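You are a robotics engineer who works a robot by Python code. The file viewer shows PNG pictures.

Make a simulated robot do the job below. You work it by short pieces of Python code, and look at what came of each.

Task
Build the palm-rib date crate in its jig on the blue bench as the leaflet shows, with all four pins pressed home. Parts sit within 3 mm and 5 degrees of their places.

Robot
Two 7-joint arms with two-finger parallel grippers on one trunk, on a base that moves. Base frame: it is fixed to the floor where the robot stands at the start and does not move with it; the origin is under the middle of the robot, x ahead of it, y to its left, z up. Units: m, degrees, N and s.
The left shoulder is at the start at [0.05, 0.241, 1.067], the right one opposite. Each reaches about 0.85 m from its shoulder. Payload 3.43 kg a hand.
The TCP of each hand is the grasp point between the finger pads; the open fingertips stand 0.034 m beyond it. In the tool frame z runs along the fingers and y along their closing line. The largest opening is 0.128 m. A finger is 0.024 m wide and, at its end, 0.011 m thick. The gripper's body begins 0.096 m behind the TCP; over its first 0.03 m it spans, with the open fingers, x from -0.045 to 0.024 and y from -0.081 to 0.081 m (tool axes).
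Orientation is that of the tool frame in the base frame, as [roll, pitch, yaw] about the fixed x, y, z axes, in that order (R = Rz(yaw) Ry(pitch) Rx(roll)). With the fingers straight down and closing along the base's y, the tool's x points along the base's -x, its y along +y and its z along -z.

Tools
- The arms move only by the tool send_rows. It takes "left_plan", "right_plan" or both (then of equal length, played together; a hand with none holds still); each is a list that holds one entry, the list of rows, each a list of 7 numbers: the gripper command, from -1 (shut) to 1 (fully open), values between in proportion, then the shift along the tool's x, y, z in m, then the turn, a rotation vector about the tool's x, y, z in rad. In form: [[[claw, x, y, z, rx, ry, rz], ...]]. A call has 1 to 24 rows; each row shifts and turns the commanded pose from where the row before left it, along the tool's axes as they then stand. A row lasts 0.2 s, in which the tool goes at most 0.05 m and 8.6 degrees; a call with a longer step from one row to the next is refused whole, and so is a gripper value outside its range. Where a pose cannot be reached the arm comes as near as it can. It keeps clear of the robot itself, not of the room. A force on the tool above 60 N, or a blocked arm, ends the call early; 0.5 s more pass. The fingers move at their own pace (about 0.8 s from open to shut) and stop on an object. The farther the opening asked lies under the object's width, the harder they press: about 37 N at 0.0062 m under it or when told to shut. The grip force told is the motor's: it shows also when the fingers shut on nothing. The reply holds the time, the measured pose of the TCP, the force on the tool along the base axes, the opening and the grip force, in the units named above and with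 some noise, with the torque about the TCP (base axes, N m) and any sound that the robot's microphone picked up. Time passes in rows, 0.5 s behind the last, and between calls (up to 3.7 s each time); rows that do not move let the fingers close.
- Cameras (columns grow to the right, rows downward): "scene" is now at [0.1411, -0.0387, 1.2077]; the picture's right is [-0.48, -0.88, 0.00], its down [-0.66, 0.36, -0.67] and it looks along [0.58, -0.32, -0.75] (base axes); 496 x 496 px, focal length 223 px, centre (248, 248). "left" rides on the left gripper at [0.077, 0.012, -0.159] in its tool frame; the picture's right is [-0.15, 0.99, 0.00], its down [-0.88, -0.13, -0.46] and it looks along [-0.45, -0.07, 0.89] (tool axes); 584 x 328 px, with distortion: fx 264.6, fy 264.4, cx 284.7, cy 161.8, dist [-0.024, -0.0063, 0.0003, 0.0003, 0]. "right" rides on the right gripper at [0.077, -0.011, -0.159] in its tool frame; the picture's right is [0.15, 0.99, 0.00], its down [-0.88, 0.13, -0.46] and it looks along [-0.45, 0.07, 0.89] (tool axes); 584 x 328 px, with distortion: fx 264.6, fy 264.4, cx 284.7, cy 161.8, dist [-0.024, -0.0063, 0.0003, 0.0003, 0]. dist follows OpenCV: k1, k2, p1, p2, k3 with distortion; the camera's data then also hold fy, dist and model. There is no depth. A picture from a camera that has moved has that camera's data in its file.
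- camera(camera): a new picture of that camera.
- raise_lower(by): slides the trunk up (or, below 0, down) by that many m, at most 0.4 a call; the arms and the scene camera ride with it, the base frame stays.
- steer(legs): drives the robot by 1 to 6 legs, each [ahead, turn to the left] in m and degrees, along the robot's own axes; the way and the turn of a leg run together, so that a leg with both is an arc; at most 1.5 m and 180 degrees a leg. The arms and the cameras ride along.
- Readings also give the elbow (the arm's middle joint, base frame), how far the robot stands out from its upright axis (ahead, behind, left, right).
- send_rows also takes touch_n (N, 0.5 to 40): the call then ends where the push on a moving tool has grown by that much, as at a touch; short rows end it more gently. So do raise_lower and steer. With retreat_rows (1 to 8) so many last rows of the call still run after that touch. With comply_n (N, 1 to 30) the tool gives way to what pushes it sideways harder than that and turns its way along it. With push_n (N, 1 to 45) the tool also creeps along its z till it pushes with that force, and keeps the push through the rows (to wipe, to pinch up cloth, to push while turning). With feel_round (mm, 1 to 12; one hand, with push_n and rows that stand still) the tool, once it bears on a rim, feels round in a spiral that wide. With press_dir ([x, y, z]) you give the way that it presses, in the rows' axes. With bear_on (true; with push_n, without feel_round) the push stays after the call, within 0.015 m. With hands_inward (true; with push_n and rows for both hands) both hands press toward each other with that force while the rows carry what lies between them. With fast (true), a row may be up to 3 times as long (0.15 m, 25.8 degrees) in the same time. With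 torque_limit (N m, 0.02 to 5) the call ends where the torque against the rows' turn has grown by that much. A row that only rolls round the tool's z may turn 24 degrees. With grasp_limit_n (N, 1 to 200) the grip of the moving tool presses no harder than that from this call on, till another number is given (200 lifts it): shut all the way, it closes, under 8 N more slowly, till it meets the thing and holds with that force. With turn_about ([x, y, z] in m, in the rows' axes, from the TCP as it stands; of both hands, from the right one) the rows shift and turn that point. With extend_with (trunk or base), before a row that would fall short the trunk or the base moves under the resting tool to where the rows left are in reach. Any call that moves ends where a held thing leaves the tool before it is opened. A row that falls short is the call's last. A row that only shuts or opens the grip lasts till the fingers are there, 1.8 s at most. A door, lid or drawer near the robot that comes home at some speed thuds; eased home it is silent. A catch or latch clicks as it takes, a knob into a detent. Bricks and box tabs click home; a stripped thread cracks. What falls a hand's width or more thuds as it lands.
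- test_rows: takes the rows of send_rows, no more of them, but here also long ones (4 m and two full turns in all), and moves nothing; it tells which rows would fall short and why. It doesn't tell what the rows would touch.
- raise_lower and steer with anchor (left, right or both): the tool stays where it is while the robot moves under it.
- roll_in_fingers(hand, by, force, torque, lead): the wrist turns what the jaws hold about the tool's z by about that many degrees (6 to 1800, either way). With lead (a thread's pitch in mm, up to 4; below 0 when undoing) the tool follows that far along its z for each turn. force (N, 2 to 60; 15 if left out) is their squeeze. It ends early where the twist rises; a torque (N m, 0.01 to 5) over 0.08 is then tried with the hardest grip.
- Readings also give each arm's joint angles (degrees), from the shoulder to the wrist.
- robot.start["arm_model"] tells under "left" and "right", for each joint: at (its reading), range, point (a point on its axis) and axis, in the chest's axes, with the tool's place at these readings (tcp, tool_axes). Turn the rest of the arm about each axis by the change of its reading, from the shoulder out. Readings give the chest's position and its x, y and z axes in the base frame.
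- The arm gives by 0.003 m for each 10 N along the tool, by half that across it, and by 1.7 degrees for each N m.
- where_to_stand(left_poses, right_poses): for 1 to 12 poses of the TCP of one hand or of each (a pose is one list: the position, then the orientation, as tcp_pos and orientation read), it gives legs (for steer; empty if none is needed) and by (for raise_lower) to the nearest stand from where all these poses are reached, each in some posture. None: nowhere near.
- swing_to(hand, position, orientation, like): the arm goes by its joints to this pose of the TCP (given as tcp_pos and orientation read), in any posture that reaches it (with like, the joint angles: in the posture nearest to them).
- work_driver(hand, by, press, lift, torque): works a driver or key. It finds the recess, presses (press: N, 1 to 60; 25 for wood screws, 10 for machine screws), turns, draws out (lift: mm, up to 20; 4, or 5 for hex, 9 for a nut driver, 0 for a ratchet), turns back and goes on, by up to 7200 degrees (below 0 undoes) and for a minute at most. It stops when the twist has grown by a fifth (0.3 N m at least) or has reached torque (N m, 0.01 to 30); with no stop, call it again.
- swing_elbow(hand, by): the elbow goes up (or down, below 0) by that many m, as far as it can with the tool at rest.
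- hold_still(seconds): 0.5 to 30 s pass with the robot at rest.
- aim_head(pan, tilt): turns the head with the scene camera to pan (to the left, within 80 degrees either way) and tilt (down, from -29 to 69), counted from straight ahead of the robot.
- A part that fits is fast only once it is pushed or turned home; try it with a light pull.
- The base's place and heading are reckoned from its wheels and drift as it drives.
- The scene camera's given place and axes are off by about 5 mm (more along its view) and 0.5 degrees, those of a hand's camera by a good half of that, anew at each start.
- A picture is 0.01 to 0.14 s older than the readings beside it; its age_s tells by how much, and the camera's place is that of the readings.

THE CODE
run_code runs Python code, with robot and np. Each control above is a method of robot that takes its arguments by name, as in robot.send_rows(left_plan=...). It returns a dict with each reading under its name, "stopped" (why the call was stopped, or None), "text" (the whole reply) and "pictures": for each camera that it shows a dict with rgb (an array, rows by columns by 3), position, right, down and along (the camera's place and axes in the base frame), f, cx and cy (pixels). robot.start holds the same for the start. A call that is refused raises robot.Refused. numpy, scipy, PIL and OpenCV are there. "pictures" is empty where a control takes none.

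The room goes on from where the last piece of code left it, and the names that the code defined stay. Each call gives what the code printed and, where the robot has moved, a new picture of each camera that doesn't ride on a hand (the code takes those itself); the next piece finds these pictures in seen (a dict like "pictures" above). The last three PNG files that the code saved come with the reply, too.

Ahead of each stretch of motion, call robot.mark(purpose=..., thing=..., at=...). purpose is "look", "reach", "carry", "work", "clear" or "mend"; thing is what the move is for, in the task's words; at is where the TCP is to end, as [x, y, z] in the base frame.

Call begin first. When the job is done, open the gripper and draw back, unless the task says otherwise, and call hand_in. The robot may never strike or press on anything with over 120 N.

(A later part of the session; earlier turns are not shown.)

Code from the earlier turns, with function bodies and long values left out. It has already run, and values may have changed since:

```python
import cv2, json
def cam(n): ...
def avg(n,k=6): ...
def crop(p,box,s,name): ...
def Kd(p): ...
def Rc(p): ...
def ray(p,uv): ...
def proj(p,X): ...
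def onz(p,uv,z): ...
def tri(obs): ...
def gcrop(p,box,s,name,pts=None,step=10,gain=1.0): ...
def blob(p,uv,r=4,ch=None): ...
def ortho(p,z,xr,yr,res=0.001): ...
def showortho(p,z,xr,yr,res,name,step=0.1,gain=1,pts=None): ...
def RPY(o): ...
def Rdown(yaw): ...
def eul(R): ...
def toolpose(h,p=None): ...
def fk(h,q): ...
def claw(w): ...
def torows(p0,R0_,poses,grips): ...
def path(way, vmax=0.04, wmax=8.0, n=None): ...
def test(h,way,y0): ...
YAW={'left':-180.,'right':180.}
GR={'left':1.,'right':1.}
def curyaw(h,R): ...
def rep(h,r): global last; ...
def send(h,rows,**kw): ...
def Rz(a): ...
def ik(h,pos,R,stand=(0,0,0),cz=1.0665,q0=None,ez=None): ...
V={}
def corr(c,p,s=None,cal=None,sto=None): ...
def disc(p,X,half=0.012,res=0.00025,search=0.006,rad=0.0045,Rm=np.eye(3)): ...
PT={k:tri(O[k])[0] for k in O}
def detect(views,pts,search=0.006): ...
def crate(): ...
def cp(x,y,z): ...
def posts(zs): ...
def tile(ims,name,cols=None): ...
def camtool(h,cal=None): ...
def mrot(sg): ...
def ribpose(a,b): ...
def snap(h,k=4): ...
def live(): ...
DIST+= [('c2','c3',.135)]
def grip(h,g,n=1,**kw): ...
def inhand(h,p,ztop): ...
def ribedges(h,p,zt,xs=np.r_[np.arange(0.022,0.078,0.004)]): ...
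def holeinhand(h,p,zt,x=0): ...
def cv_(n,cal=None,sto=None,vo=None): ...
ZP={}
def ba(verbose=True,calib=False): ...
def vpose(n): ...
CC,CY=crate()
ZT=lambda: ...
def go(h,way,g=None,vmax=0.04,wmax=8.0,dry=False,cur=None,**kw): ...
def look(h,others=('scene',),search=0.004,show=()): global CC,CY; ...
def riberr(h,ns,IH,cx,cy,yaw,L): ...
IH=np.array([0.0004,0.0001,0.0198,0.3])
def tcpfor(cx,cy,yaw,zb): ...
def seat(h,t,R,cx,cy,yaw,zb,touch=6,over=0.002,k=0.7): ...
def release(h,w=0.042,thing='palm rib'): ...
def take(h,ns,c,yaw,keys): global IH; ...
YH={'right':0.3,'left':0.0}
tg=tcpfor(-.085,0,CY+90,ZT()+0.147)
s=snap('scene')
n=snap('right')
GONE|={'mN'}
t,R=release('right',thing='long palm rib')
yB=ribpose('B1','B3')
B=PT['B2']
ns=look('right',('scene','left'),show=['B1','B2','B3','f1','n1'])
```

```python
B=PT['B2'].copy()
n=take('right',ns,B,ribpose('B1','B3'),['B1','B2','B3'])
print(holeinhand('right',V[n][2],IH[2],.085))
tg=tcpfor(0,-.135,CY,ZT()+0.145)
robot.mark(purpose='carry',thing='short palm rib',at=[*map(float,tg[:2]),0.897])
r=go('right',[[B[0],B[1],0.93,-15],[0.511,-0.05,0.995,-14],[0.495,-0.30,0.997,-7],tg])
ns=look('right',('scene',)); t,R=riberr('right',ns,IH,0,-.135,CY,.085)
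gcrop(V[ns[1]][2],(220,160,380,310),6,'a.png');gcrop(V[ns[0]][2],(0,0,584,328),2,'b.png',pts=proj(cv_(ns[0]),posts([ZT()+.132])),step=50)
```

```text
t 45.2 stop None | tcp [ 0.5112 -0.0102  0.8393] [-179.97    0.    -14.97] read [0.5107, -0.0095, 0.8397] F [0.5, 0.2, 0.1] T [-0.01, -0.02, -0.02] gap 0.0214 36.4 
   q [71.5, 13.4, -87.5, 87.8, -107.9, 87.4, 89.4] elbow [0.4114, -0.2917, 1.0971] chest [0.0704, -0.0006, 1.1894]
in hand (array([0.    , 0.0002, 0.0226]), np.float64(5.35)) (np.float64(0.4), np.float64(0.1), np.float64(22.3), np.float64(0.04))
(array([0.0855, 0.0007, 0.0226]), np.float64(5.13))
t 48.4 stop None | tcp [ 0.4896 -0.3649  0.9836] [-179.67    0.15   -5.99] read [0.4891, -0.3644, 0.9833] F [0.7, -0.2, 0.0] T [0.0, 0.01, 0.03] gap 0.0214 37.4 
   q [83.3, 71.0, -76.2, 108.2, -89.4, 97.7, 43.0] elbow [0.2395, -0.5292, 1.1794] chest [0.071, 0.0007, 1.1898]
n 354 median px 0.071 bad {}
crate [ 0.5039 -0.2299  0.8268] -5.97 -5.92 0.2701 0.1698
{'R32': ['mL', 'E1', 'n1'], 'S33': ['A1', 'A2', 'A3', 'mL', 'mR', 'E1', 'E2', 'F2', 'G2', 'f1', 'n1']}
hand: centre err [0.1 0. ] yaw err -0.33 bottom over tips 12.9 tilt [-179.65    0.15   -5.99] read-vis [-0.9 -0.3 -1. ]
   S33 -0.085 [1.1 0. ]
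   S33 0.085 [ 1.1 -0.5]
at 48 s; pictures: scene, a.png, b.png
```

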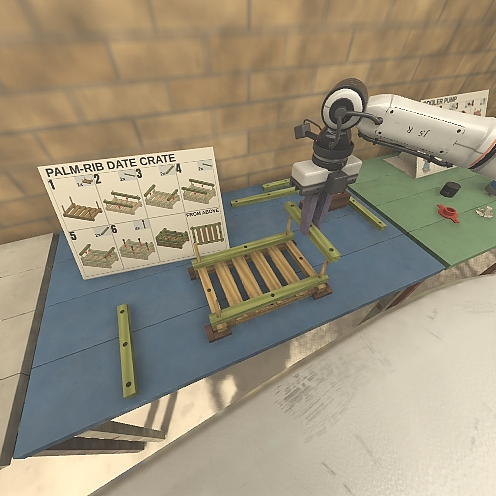

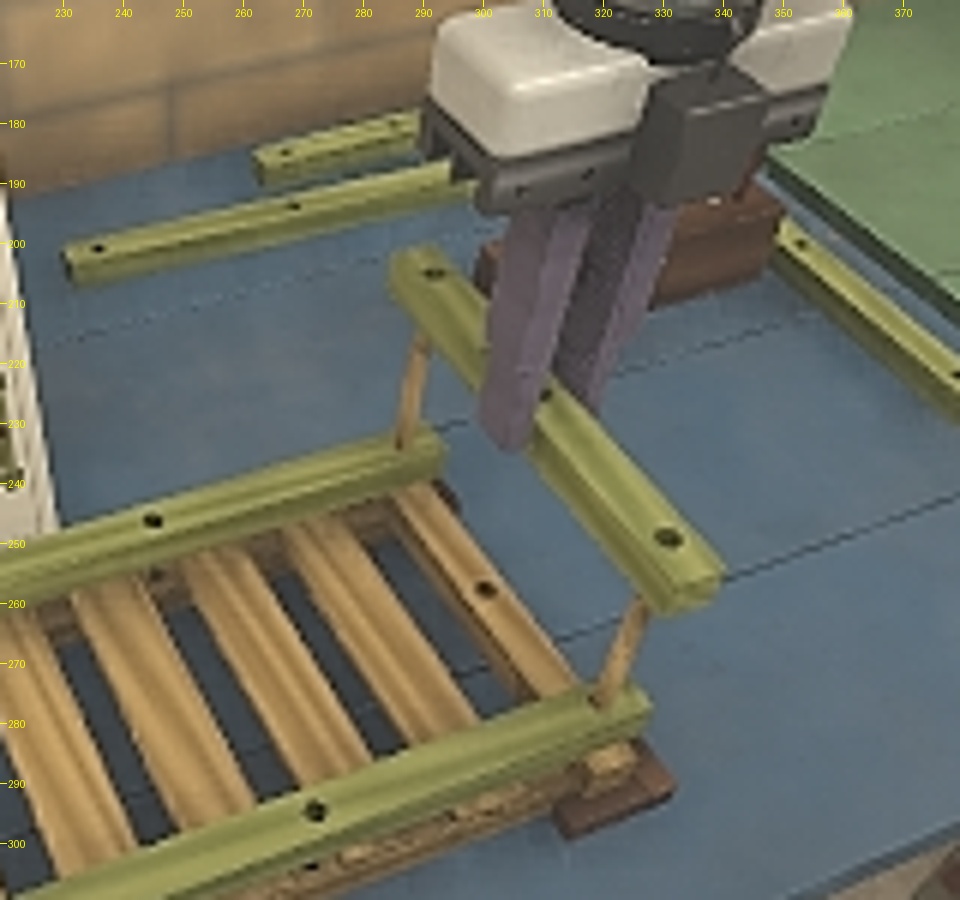

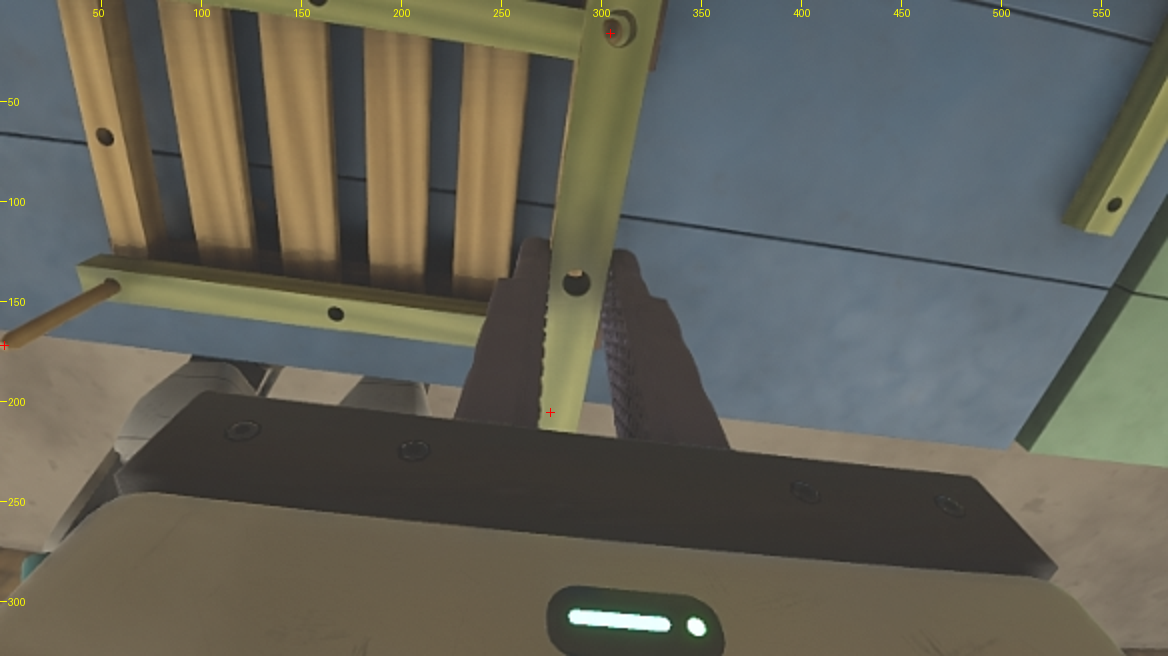

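```python
r=seat('right',t+[.0005,0,0],R,0,-.135,CY,ZT()+0.06)
s=snap('scene'); n=snap('right')
gcrop(V[s][2],(220,160,380,310),6,'a.png'); crop(V[n][2],(0,0,584,328),2,'b.png')
A=PT['A2'].copy(); yA=ribpose('A1','A3')
for yy in (-180,0):
    go('left',[[A[0],A[1],0.92,yA+yy],[A[0],A[1],0.837,yA+yy],[A[0],A[1]-.02,0.95,yA+yy],[0.518,-0.095,0.985,CY+yy],[0.518,-0.095,0.895,CY+yy]],dry=True)
```

```text
t 52.4 stop None | tcp [ 0.4897 -0.364   0.898 ] [179.62   0.02  -5.49] read [0.4898, -0.364, 0.8967] F [0.2, 0.1, 1.9] T [0.03, 0.0, 0.04] gap 0.0214 37.6 
   q [73.7, 70.6, -80.5, 107.9, -97.3, 86.2, 42.7] elbow [0.2367, -0.5285, 1.1585] chest [0.0707, 0.0008, 1.1898]
wanted z 0.8995
dry 20 every row is in reach
dry 34 every row is in reach
at 52 s; pictures: scene, a.png, b.png
```

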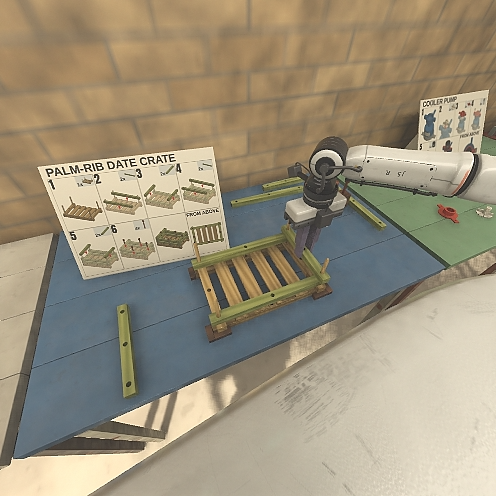

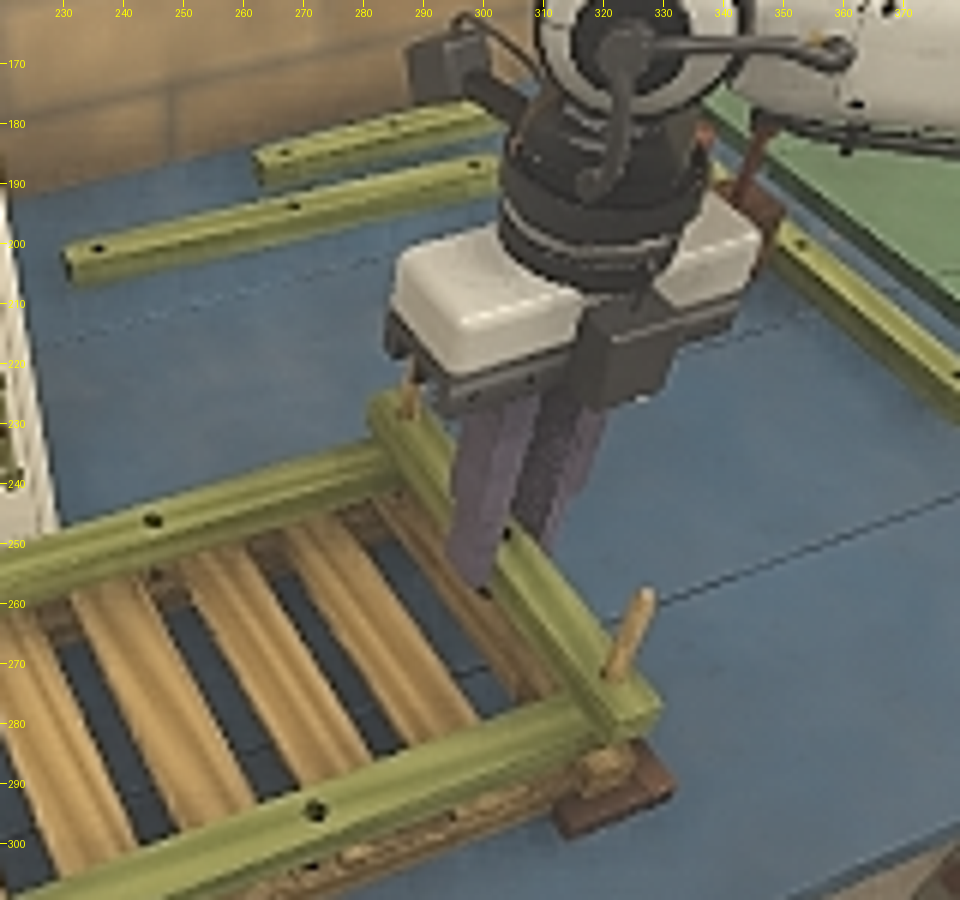

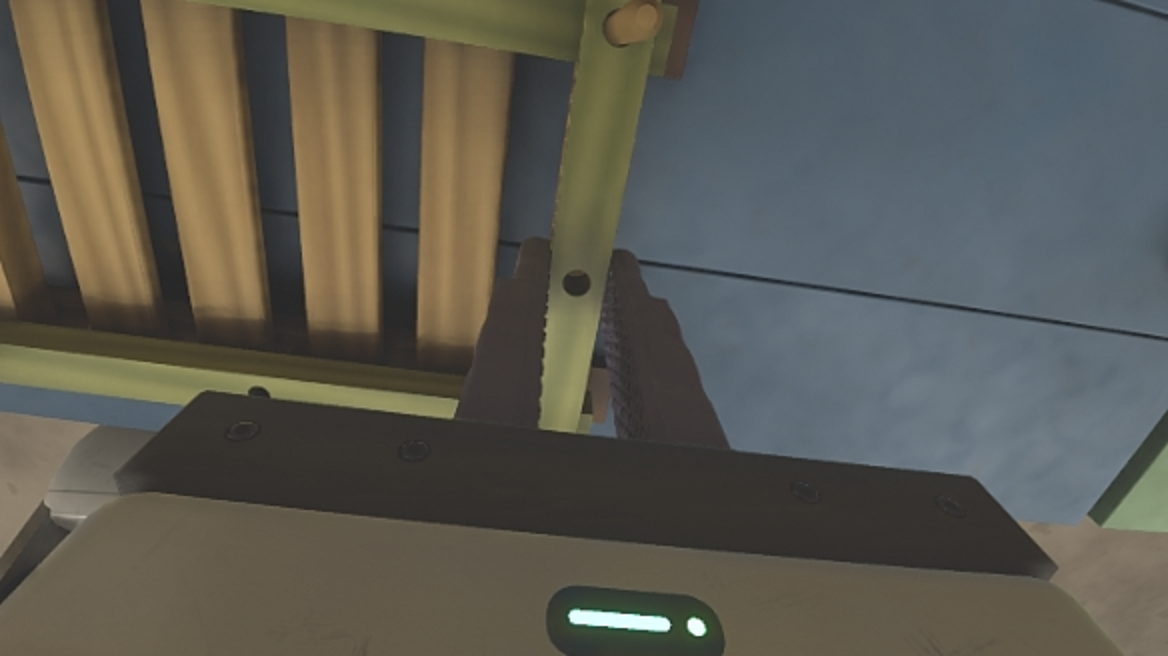

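```python
GONE|={'mR'}; detect([n,s],live(),0.003)
t,R=release('right',thing='short palm rib')
PT['r1']=cp(0,-.135,ZT()+.08); ZP['r1']=.06
def go2(wl,wr,gl=None,gr=None):
    cur={h:toolpose(h) for h in('left','right')}; W={'left':wl,'right':wr}
    for h,g in(('left',gl),('right',gr)):
        if g is not None: GR[h]=g
    full={h:[[*cur[h][0],curyaw(h,cur[h][1])]]+W[h] for h in W}; N=max(len(path(full[h])) for h in W); assert N<=24
    pl={h+'_plan':[torows(*cur[h],path(full[h],n=N),[GR[h]]*N)] for h in W}
    tt=robot.test_rows(**pl)['text']; assert 'every row is in reach' in tt,tt
    r=robot.send_rows(**pl); rep('right',r); rep('left',r); return r
robot.mark(purpose='reach',thing='short palm rib',at=[*map(float,A[:2]),0.837])
r=go2([[A[0],A[1],0.93,yA-180],[A[0],A[1],0.87,yA-180]],[[t[0],t[1],0.96,-6],[0.49,-0.43,1.02,-6]],gl=claw(0.042))
ns=look('left',('scene','right'),show=['A1','A2','A3','f1','n1','r1']); print(vpose(ns[0])[0],ribpose('A1','A3'))
crop(V[ns[0]][2],(0,0,584,328),2,'a.png')
```

```text
t 55.4 stop None | tcp [ 0.4918 -0.4304  1.0215] [-179.87   -0.07   -6.06] read [0.4909, -0.4306, 1.0222] F [-0.1, -1.1, -0.3] T [0.03, 0.01, -0.02] gap 0.0423 0.1 
   q [84.7, 75.5, -71.3, 100.6, -88.6, 103.4, 31.1] elbow [0.2167, -0.5375, 1.1859] chest [0.071, 0.0007, 1.1899]
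t 55.4 stop None | tcp [0.4892 0.117  0.8692] [-179.83   -0.09  175.93] read [0.4906, 0.1169, 0.8695] F [0.2, 1.1, 0.6] T [-0.02, 0.01, -0.01] gap 0.0416 0.0 
   q [88.7, 32.7, -103.8, 106.2, -95.1, 76.4, -109.9] elbow [0.3922, 0.3938, 1.1762] chest [0.071, 0.0007, 1.1899]
n 381 median px 0.072 bad {}
A1 [0.4059 0.1232 0.8167] [0.4  0.28 0.66] 29
A2 [0.4907 0.1172 0.8167] [0.4  0.28 0.65] 28
A3 [0.5754 0.1114 0.8168] [0.41 0.3  0.65] 25
f1 [ 0.5887 -0.2383  0.8566] [0.35 0.34 0.7 ] 10
n1 [ 0.4202 -0.2213  0.8566] [0.26 0.26 0.65] 7
r1 [ 0.4905 -0.3644  0.8768] [0.63 0.67 0.75] 1
crate [ 0.5039 -0.23    0.8267] -5.95 -5.88 0.2701 0.1698
{'L36': ['A1', 'A2', 'A3', 'mL'], 'S37': ['A1', 'A2', 'mL', 'E1', 'E2', 'F2', 'G2', 'f1', 'n1', 'r1'], 'R38': ['mL', 'E1', 'n1']}
[0.4897 0.118  0.869 ] -3.9642786673850074
at 55 s; pictures: scene, a.png
```

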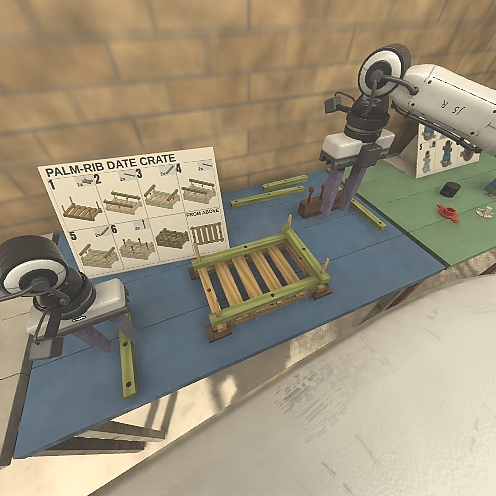

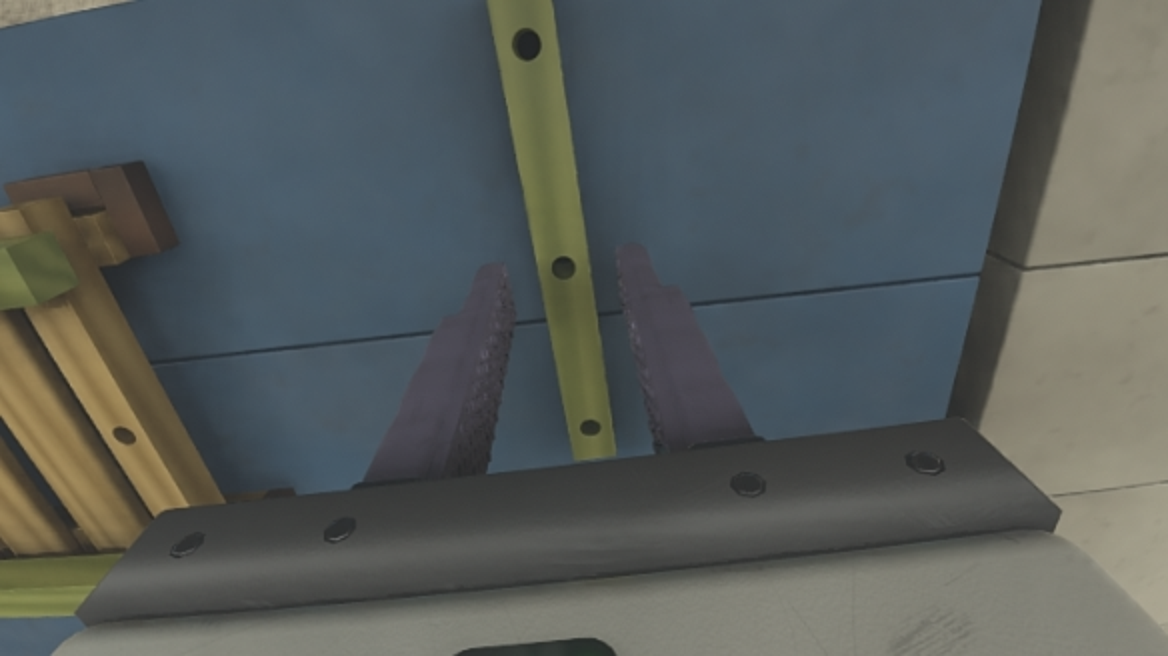

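```python
A=PT['A2'].copy(); yA=ribpose('A1','A3')
n=take('left',ns,A,yA-180,['A1','A2','A3'])
print(holeinhand('left',V[n][2],IH[2],.085)); e=ribedges('left',V[n][2],IH[2])
if abs(e[0])<0.6 and e[3]<0.15: IH[3]=YH['left']=e[0]
tg=tcpfor(0,.135,CY-180,ZT()+0.145)
robot.mark(purpose='carry',thing='short palm rib',at=[*map(float,tg[:2]),0.897])
r=go('left',[[A[0],A[1],0.88,yA-180],[0.50,0.04,0.985,yA-181],[0.514,-0.05,0.995,CY-180],tg])
ns=look('left',('scene','right')); t,R=riberr('left',ns,IH,0,.135,CY-180,.085)
gcrop(V[ns[1]][2],(130,190,290,350),6,'a.png');gcrop(V[ns[0]][2],(0,0,584,328),2,'b.png',pts=proj(cv_(ns[0]),posts([ZT()+.132])),step=50)
```

```text
t 57.3 stop None | tcp [0.4914 0.1164 0.8385] [-179.86    0.06  176.26] read [0.49, 0.1176, 0.8377] F [-0.9, -0.8, 0.7] T [0.02, 0.08, 0.04] gap 0.0212 37.6 
   q [85.3, 31.8, -105.5, 104.2, -98.6, 73.6, -109.5] elbow [0.3908, 0.3861, 1.1607] chest [0.0708, 0.0006, 1.1899]
in hand (array([-0.0007, -0.    ,  0.0213]), np.float64(5.25)) (np.float64(-0.03), np.float64(0.04), np.float64(22.1), np.float64(0.04))
(array([ 0.0846, -0.    ,  0.0213]), np.float64(5.2))
t 59.6 stop None | tcp [ 0.517  -0.0973  0.9801] [179.87  -0.11 173.97] read [0.5157, -0.0983, 0.9805] F [0.3, 0.0, -1.4] T [-0.05, -0.01, -0.01] gap 0.0212 37.0 
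   q [96.9, -6.3, -93.8, 69.9, -81.9, 88.3, -110.2] elbow [0.4267, 0.1883, 1.2223] chest [0.0709, 0.0008, 1.1902]
n 394 median px 0.072 bad {}
crate [ 0.5039 -0.2299  0.8267] -5.95 -5.89 0.2701 0.1698
{'L40': ['f1', 'n1', 'r1'], 'S41': ['E1', 'E2', 'F2', 'G2', 'f1', 'n1', 'r1'], 'R42': ['mL', 'E1', 'n1']}
hand: centre err [-1.2 -2.2] yaw err -0.07 bottom over tips 10.6 tilt [179.88  -0.12 173.96] read-vis [-0.3 -0.5 -0.2]
   S41 -0.085 [-0.5 -2.5]
   S41 0.085 [-0.8 -2. ]
at 60 s; pictures: scene, a.png, b.png
```

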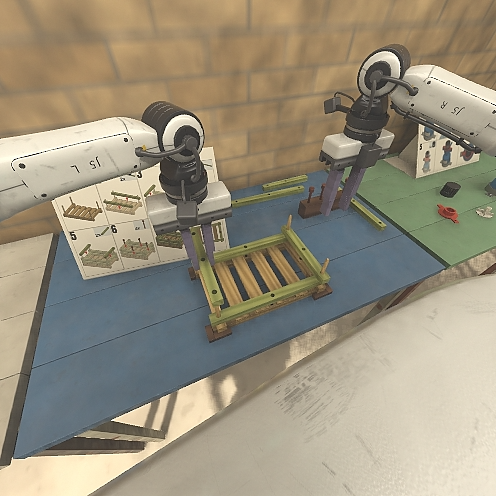

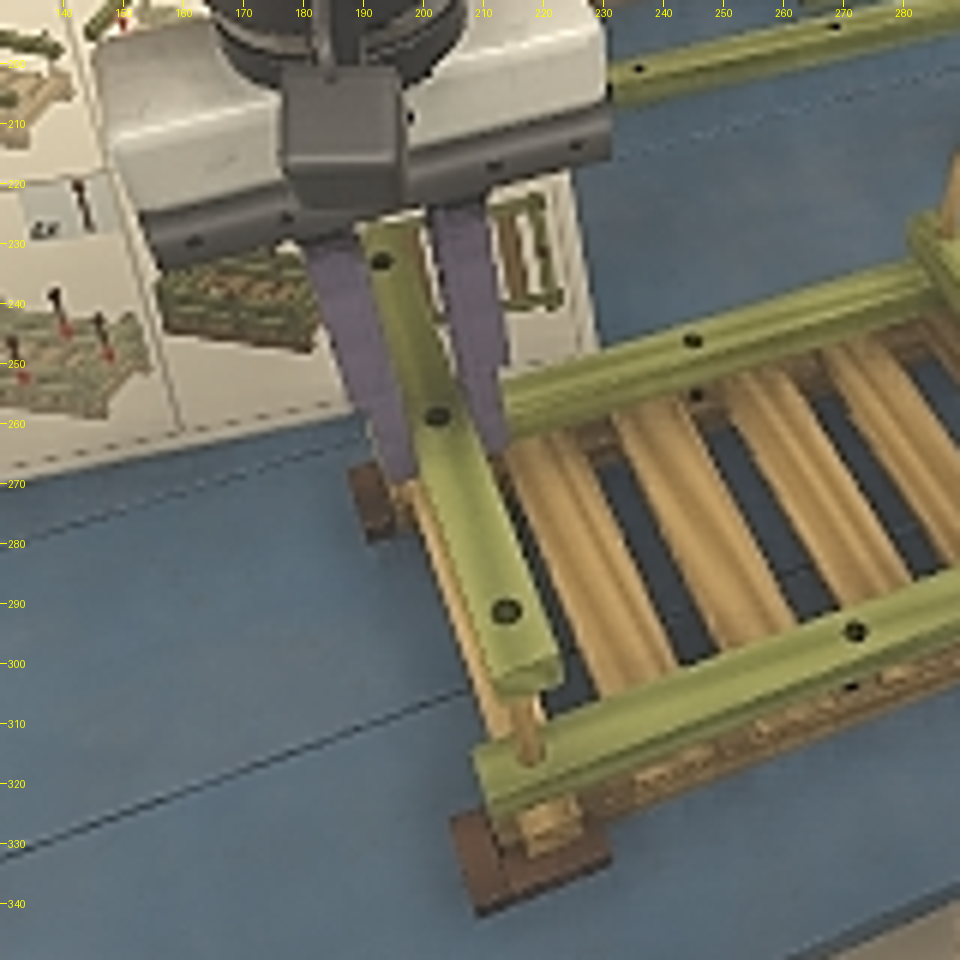

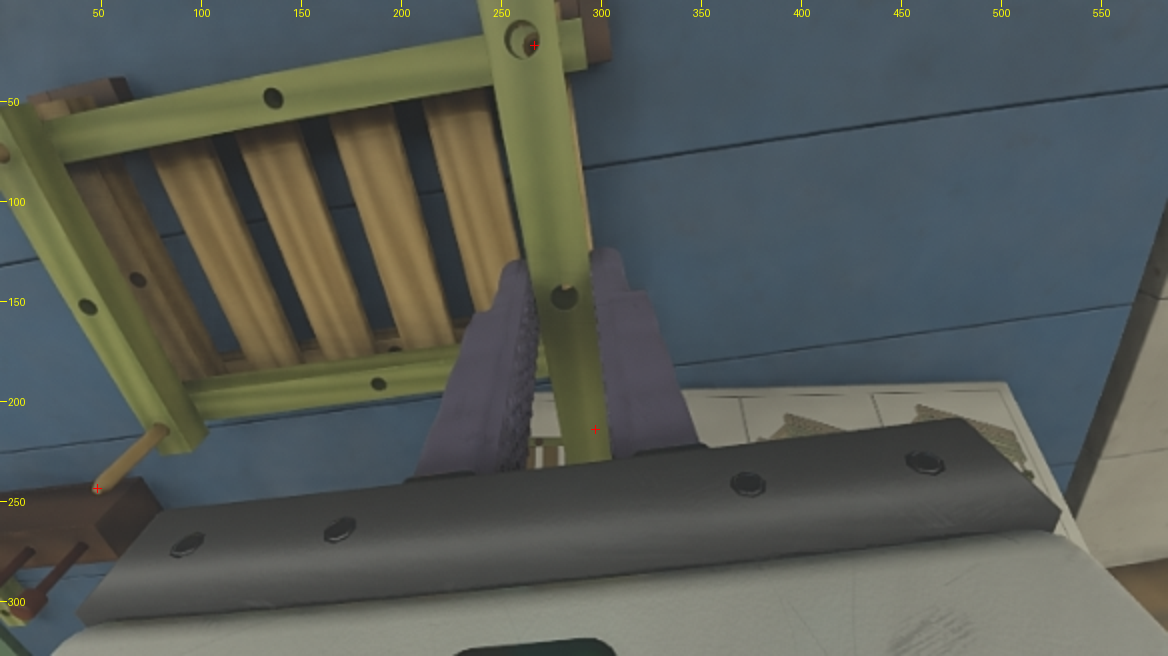

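```python
r=seat('left',t+[.0003,0,0],R,0,.135,CY-180,ZT()+0.06,k=0.85)
s=snap('scene'); n=snap('left')
gcrop(V[s][2],(130,190,290,350),6,'a.png'); crop(V[n][2],(0,0,584,328),2,'b.png')
```

```text
t 63.3 stop None | tcp [ 0.5176 -0.0949  0.8974] [179.88   0.06 174.21] read [0.5164, -0.0953, 0.8975] F [-0.2, -0.7, 1.6] T [0.02, 0.06, 0.06] gap 0.0212 37.1 
   q [89.1, -6.2, -99.6, 70.1, -87.7, 80.9, -109.7] elbow [0.4288, 0.1862, 1.1843] chest [0.0707, 0.0007, 1.1902]
wanted z 0.8981
at 63 s; pictures: scene, a.png, b.png
```

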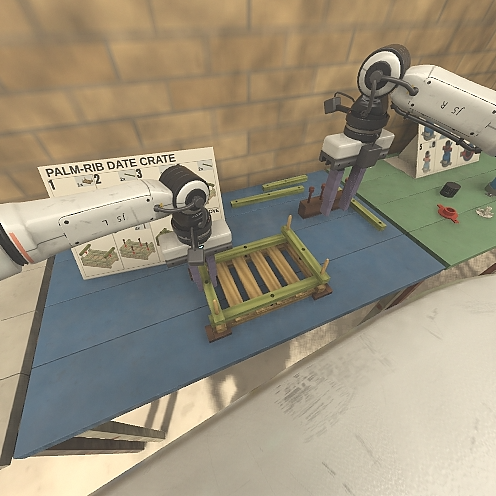

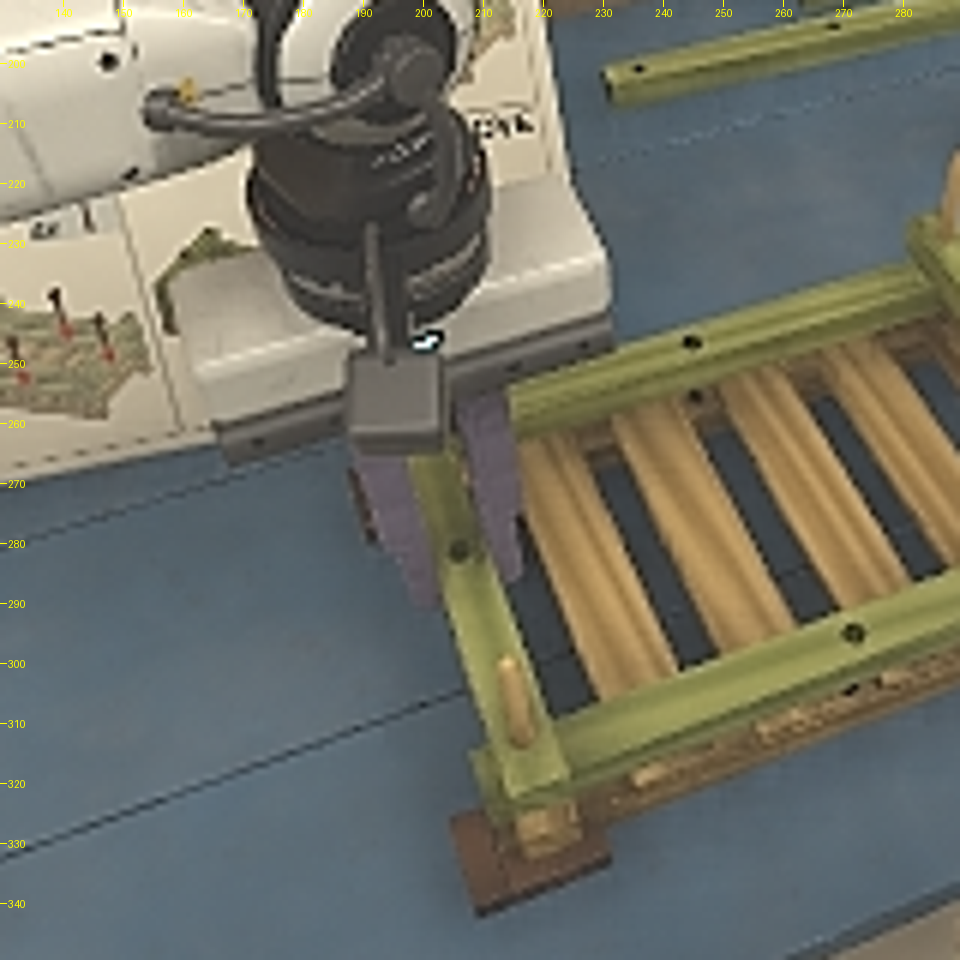

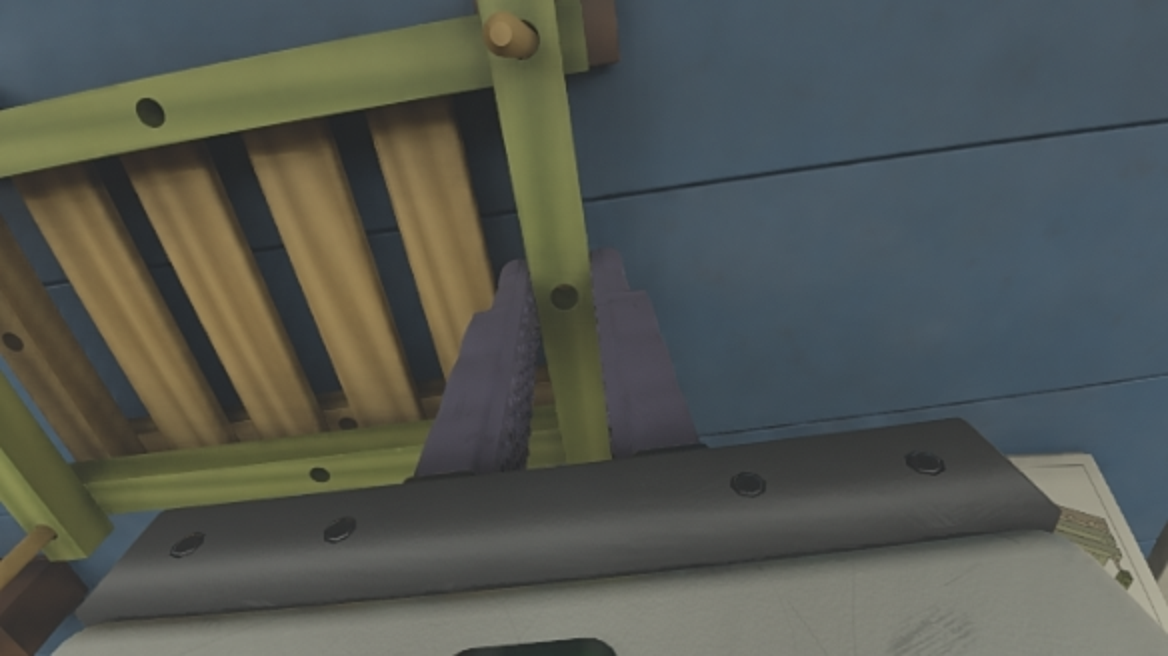

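```python
GONE|={'mL'}; detect([n,s],live(),0.003)
t,R=release('left',thing='short palm rib')
PT['l1']=cp(0,.135,ZT()+.08); ZP['l1']=.06
robot.mark(purpose='clear',thing='short palm rib',at=[0.40,0.17,1.06])
r=go('left',[[t[0],t[1],0.97,CY-180],[0.49,-0.03,1.02,-180],[0.40,0.17,1.06,-165]])
ns=look('left',('scene','right'),show=['f1','n1','r1','l1'])
ims=[gcrop(V['R23'][2],(0,0,260,100),4,'x.png',step=20,gain=1.4),gcrop(V['R12'][2],(0,0,260,100),4,'x.png',step=20,gain=1.4),gcrop(V[ns[2]][2],(0,150,260,290),4,'x.png',step=20,gain=1.4)]
tile(ims,'a.png',1); crop(V[ns[0]][2],(0,0,584,328),2,'b.png'); crop(V[ns[1]][2],(0,0,496,496),2.4,'c.png')
```

```text
t 66.7 stop None | tcp [0.3978 0.1705 1.0611] [-179.56    0.14 -165.2 ] read [0.3989, 0.1683, 1.0614] F [-0.5, -0.3, -0.1] T [-0.03, -0.01, 0.02] gap 0.0423 0.1 
   q [108.5, 48.9, -86.7, 127.7, -70.0, 95.5, -84.9] elbow [0.3263, 0.4594, 1.257] chest [0.0709, 0.0006, 1.1895]
n 415 median px 0.072 bad {}
f1 [ 0.5888 -0.2381  0.8566] [0.32 0.31 0.68] 16
n1 [ 0.4202 -0.2212  0.8567] [0.24 0.23 0.62] 14
r1 [ 0.4905 -0.364   0.8767] [0.32 0.43 0.69] 5
l1 [ 0.5174 -0.0949  0.8768] [0.45 0.41 0.71] 2
crate [ 0.5039 -0.2299  0.8268] -5.95 -5.89 0.2701 0.1698
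{'L45': ['f1', 'l1'], 'S46': ['E1', 'E2', 'F2', 'G2', 'f1', 'n1', 'r1', 'l1'], 'R47': ['E1', 'n1']}
at 67 s; pictures: scene, a.png, b.png, c.png
```

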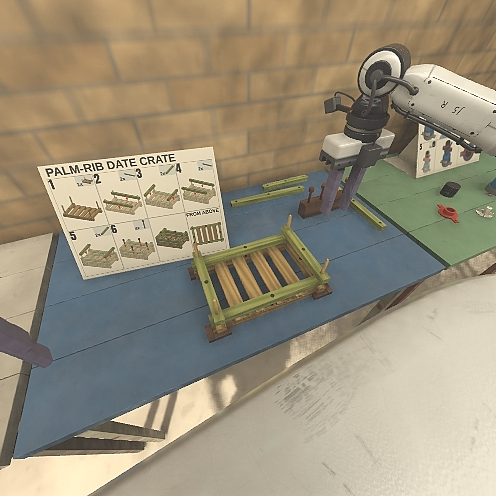

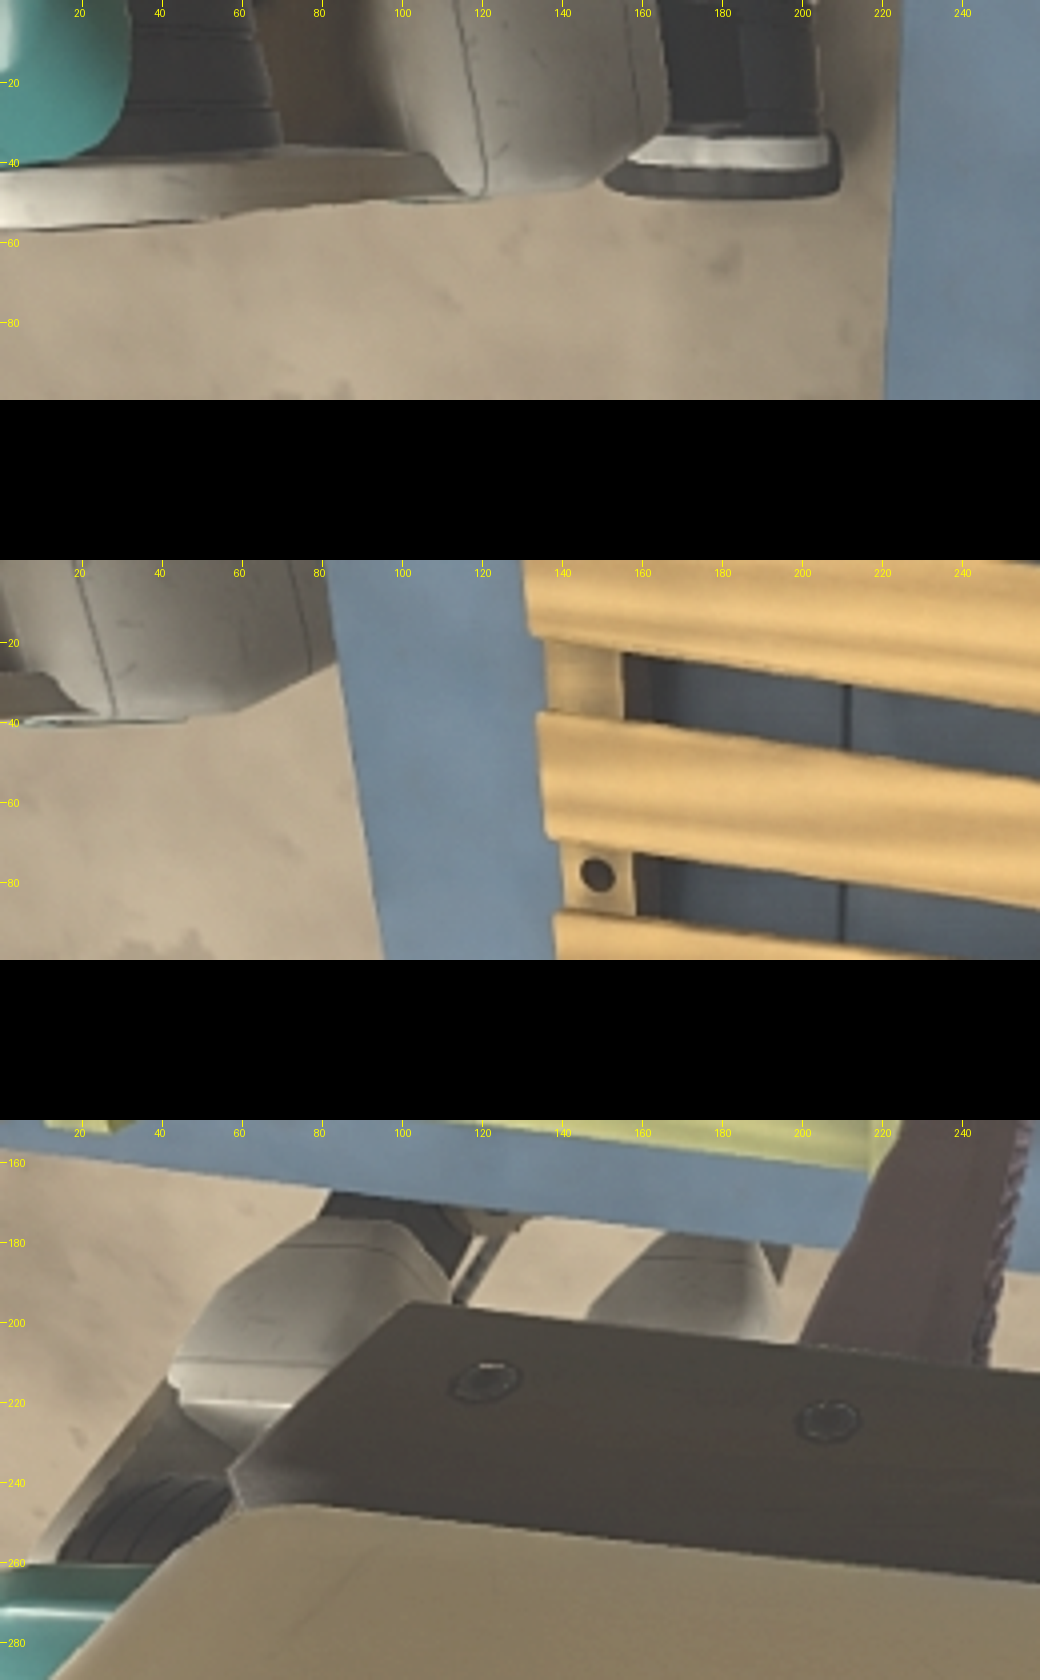

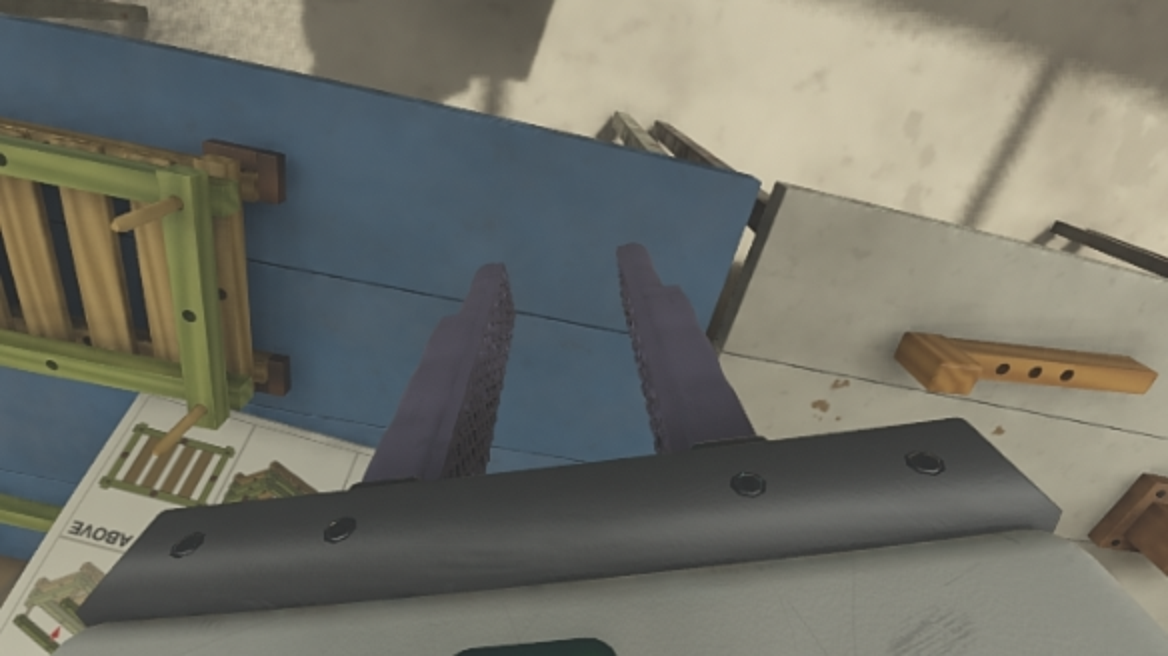

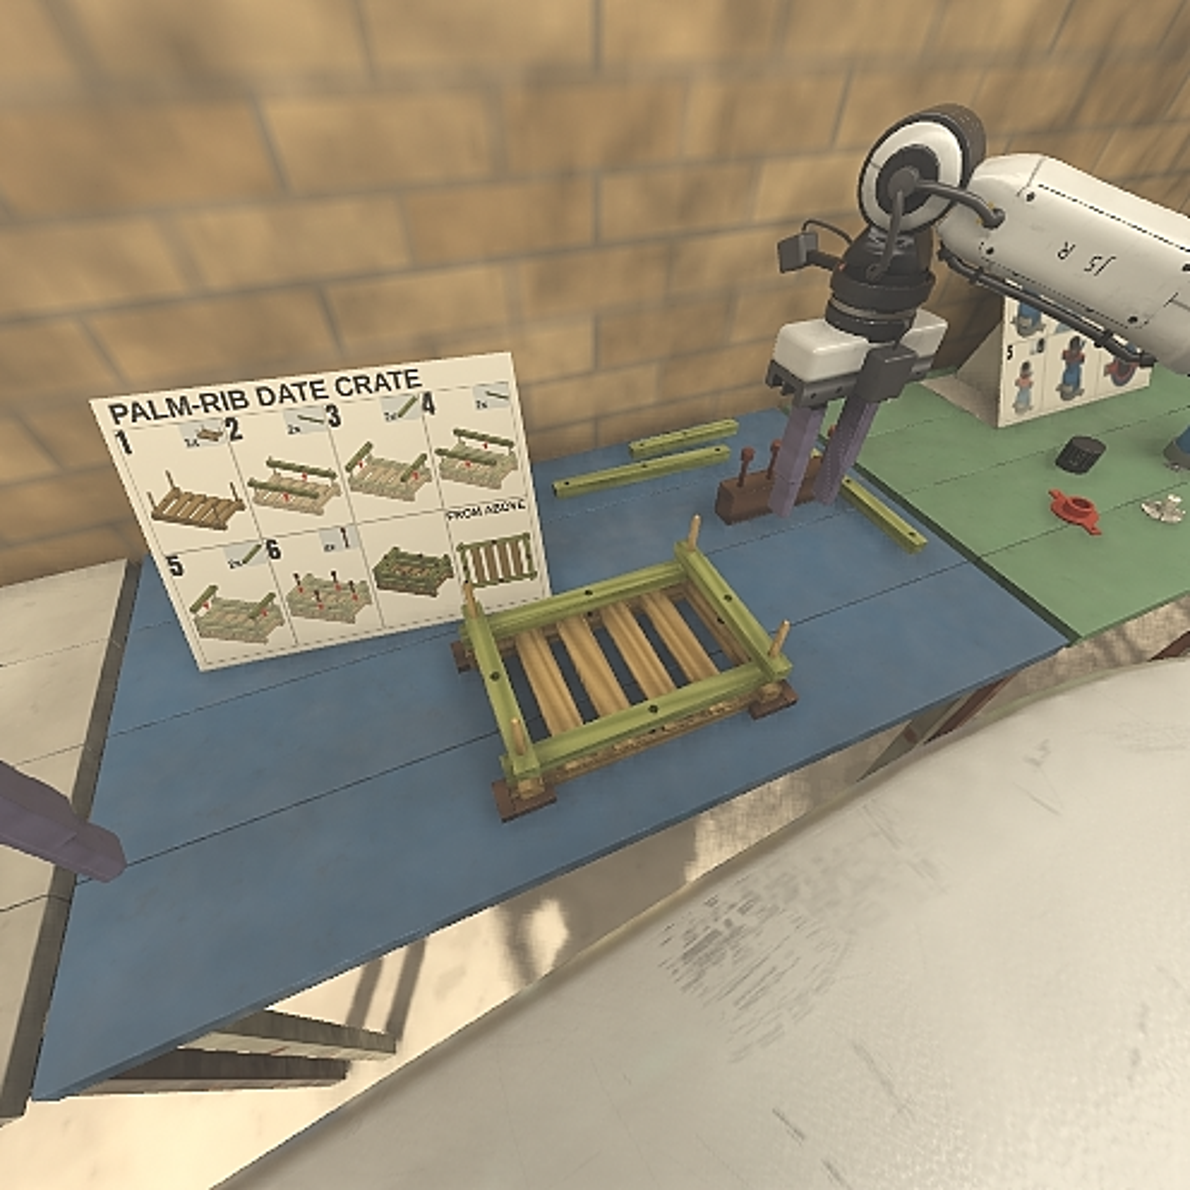

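```python
p=cv_('S46'); zt=ZT()
for nm,uv in dict(frontL=(33,1098),frontR=(1070,640),mid=(600,836),backR=(776,408),back=(533,463),backL=(146,553)).items(): print(nm,onz(p,(np.array(uv)+.5)/2.4-.5,zt))
print('leg foot',onz(cv_('S1'),(341,329),0),onz(cv_('R0'),(204,52),0),onz(cv_('S1'),(151,414),0))
# wall by plane sweep
g=lambda n:cv2.GaussianBlur(V[n][2]['rgb'].astype(np.float32).mean(2),(0,0),1)-cv2.GaussianBlur(V[n][2]['rgb'].astype(np.float32).mean(2),(0,0),8)
g1,g2=g('S1'),g('S3')
for d in np.arange(0.40,0.75,0.02):
    Y,Z=np.meshgrid(np.arange(-0.35,-0.08,0.003),np.arange(0.85,1.15,0.003)); G=np.r_[CC,0]+np.stack([np.full_like(Y,d),Y,Z],-1)@Rz(CY).T
    a=[cv2.remap(gg,*np.moveaxis(proj(cv_(n),G).astype(np.float32),-1,0),cv2.INTER_LINEAR).ravel() for gg,n in((g1,'S1'),(g2,'S3'))]
    print(round(d,2),np.corrcoef(*a)[0,1].round(2),end=' | ')
print()
for k,uv in dict(F1=(235.5,200.5),F3=(298,186.5),G1=(267,184.5),G3=(302,176)).items():
    PT[k]=onz(p,uv,zt+.02)
PT['E3']=2*PT['E2']-PT['E1']
DIST+=[('F1','F3',.27),('G1','G3',.17),('E1','E2',.135),('F1','F2',.135),('G1','G2',.085)]
detect(list(V),['F1','F3','G1','G3'],0.005); ba(['F1','F2','F3','G1','G2','G3','E1','E2'])
print('G in crate frame',Rz(-CY)@(PT['G2']-np.r_[CC,0]))
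for uv in [(0,57),(60,53),(120,48),(200,48),(33,10)]:
    print(uv,[onz(cv_('R23'),uv,z).round(3) for z in(0.8,0.6,0.4)])
```

```text
frontL [0.393  0.3211 0.7968]
frontR [ 0.2811 -0.7508  0.7968]
mid [ 0.356  -0.126   0.7968]
backR [ 0.8897 -0.8108  0.7968]
back [ 0.9457 -0.3207  0.7968]
backL [1.0059 0.2567 0.7968]
leg foot [ 0.3208 -0.7219  0.    ] [ 0.3306 -0.7128  0.    ] [0.4369 0.276  0.    ]
0.4 0.54 | 0.42 0.76 | 0.44 0.92 | 0.46 0.99 | 0.48 0.96 | 0.5 0.86 | 0.52 0.73 | 0.54 0.6 | 0.56 0.49 | 0.58 0.42 | 0.6 0.38 | 0.62 0.41 | 0.64 0.45 | 0.66 0.42 | 0.68 0.31 | 0.7 0.19 | 0.72 0.16 | 0.74 0.15 | 
n 469 median px 0.08 bad {('S18', 'F1'): 0.7, ('S18', 'G1'): 1.1}
E1 [ 0.4997 -0.7142  0.8168] [0.43 0.36 0.64] 27
E2 [ 0.6342 -0.7279  0.8171] [0.49 0.52 0.67] 16
F2 [ 0.824  -0.4672  0.8168] [0.55 0.51 0.69] 17
G2 [ 0.8736 -0.581   0.8168] [0.68 0.63 0.68] 14
F1 [ 0.8428 -0.3337  0.8168] [0.58 0.48 0.7 ] 20
F3 [ 0.8062 -0.601   0.8165] [0.56 0.52 0.68] 14
G1 [ 0.8801 -0.4961  0.8167] [0.69 0.61 0.7 ] 15
G3 [ 0.8658 -0.6655  0.8166] [0.76 0.65 0.69] 5
G in crate frame [ 0.404  -0.311   0.8168]
(0, 57) [array([ 0.057, -0.187,  0.8  ]), array([-0.148, -0.212,  0.6  ]), array([-0.353, -0.236,  0.4  ])]
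(60, 53) [array([ 0.138, -0.181,  0.8  ]), array([-0.019, -0.202,  0.6  ]), array([-0.177, -0.224,  0.4  ])]
(120, 48) [array([ 0.216, -0.173,  0.8  ]), array([ 0.102, -0.19 ,  0.6  ]), array([-0.011, -0.207,  0.4  ])]
(200, 48) [array([ 0.313, -0.17 ,  0.8  ]), array([ 0.257, -0.185,  0.6  ]), array([ 0.2, -0.2,  0.4])]
(33, 10) [array([ 0.119, -0.134,  0.8  ]), array([-0.049, -0.127,  0.6  ]), array([-0.218, -0.121,  0.4  ])]
at 67 s; pictures: none, as the robot has not moved
```

```python
st=cp(-0.393,-0.148,0); print(st)
x,y,hd=last['robot x, y, heading']
robot.mark(purpose='reach',thing='long palm rib',at=[*map(float,PT['F2'][:2]),0.837])
e=0.04; pre=st[:2]-e*np.array([np.cos(np.radians(34)),np.sin(np.radians(34))]); d=pre-[x,y]; a=np.degrees(np.arctan2(d[1],d[0]))
r=robot.steer(legs=[[0,float(a-hd)],[float(np.linalg.norm(d)),0],[0,float(34-a)]]); print(r['text'])
Sx=avg('scene',3);Rx=avg('right',3)
pts=np.array([PT[k] for k in live()])
gcrop(Sx,(0,0,496,496),2,'a.png',pts=proj(corr('scene',Sx),pts),step=50); gcrop(Rx,(0,0,584,328),2,'b.png',pts=proj(corr('right',Rx),pts),step=50)
```

```text
[ 0.0977 -0.3365  0.    ]
t: 77.9
left_tcp_pos: [0.2505, -0.0336, 1.0608]
left_orientation: [-179.8, 0.0, -132.0]
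left_force: [0.7, -0.5, 0.9]
left_wrist_torque: [-0.02, -0.01, 0.02]
left_finger_gap: 0.0423
left_gripper_force: 0.0
left_joint angles: [108.3, 48.5, -86.7, 127.6, -70.0, 95.6, -84.7]
left_elbow: [0.0348, 0.1724, 1.2575]
right_tcp_pos: [0.6541, -0.4864, 1.0197]
right_orientation: [-179.8, -0.1, 27.1]
right_force: [0.0, 0.7, -0.2]
right_wrist_torque: [0.0, 0.01, 0.01]
right_finger_gap: 0.0423
right_gripper_force: 0.0
right_joint angles: [84.5, 75.6, -71.2, 100.8, -88.7, 103.5, 31.3]
right_elbow: [0.4844, -0.7241, 1.1867]
trunk travel left (down, up): [-0.36, 0.041]
robot x, y, heading: [0.0684, -0.3534, 33.1]
stands out: [0.519, 0.28, 0.52, 0.598]
chest position: [0.0686, -0.3546, 1.1885]
chest axes: [[0.8373, 0.5467, 0.0], [-0.5467, 0.8373, 0.0001], [0.0, 0.0, 1.0]]
head pan, tilt: [-28.6, 48.2]
at 78 s; pictures: scene, a.png, b.png
```

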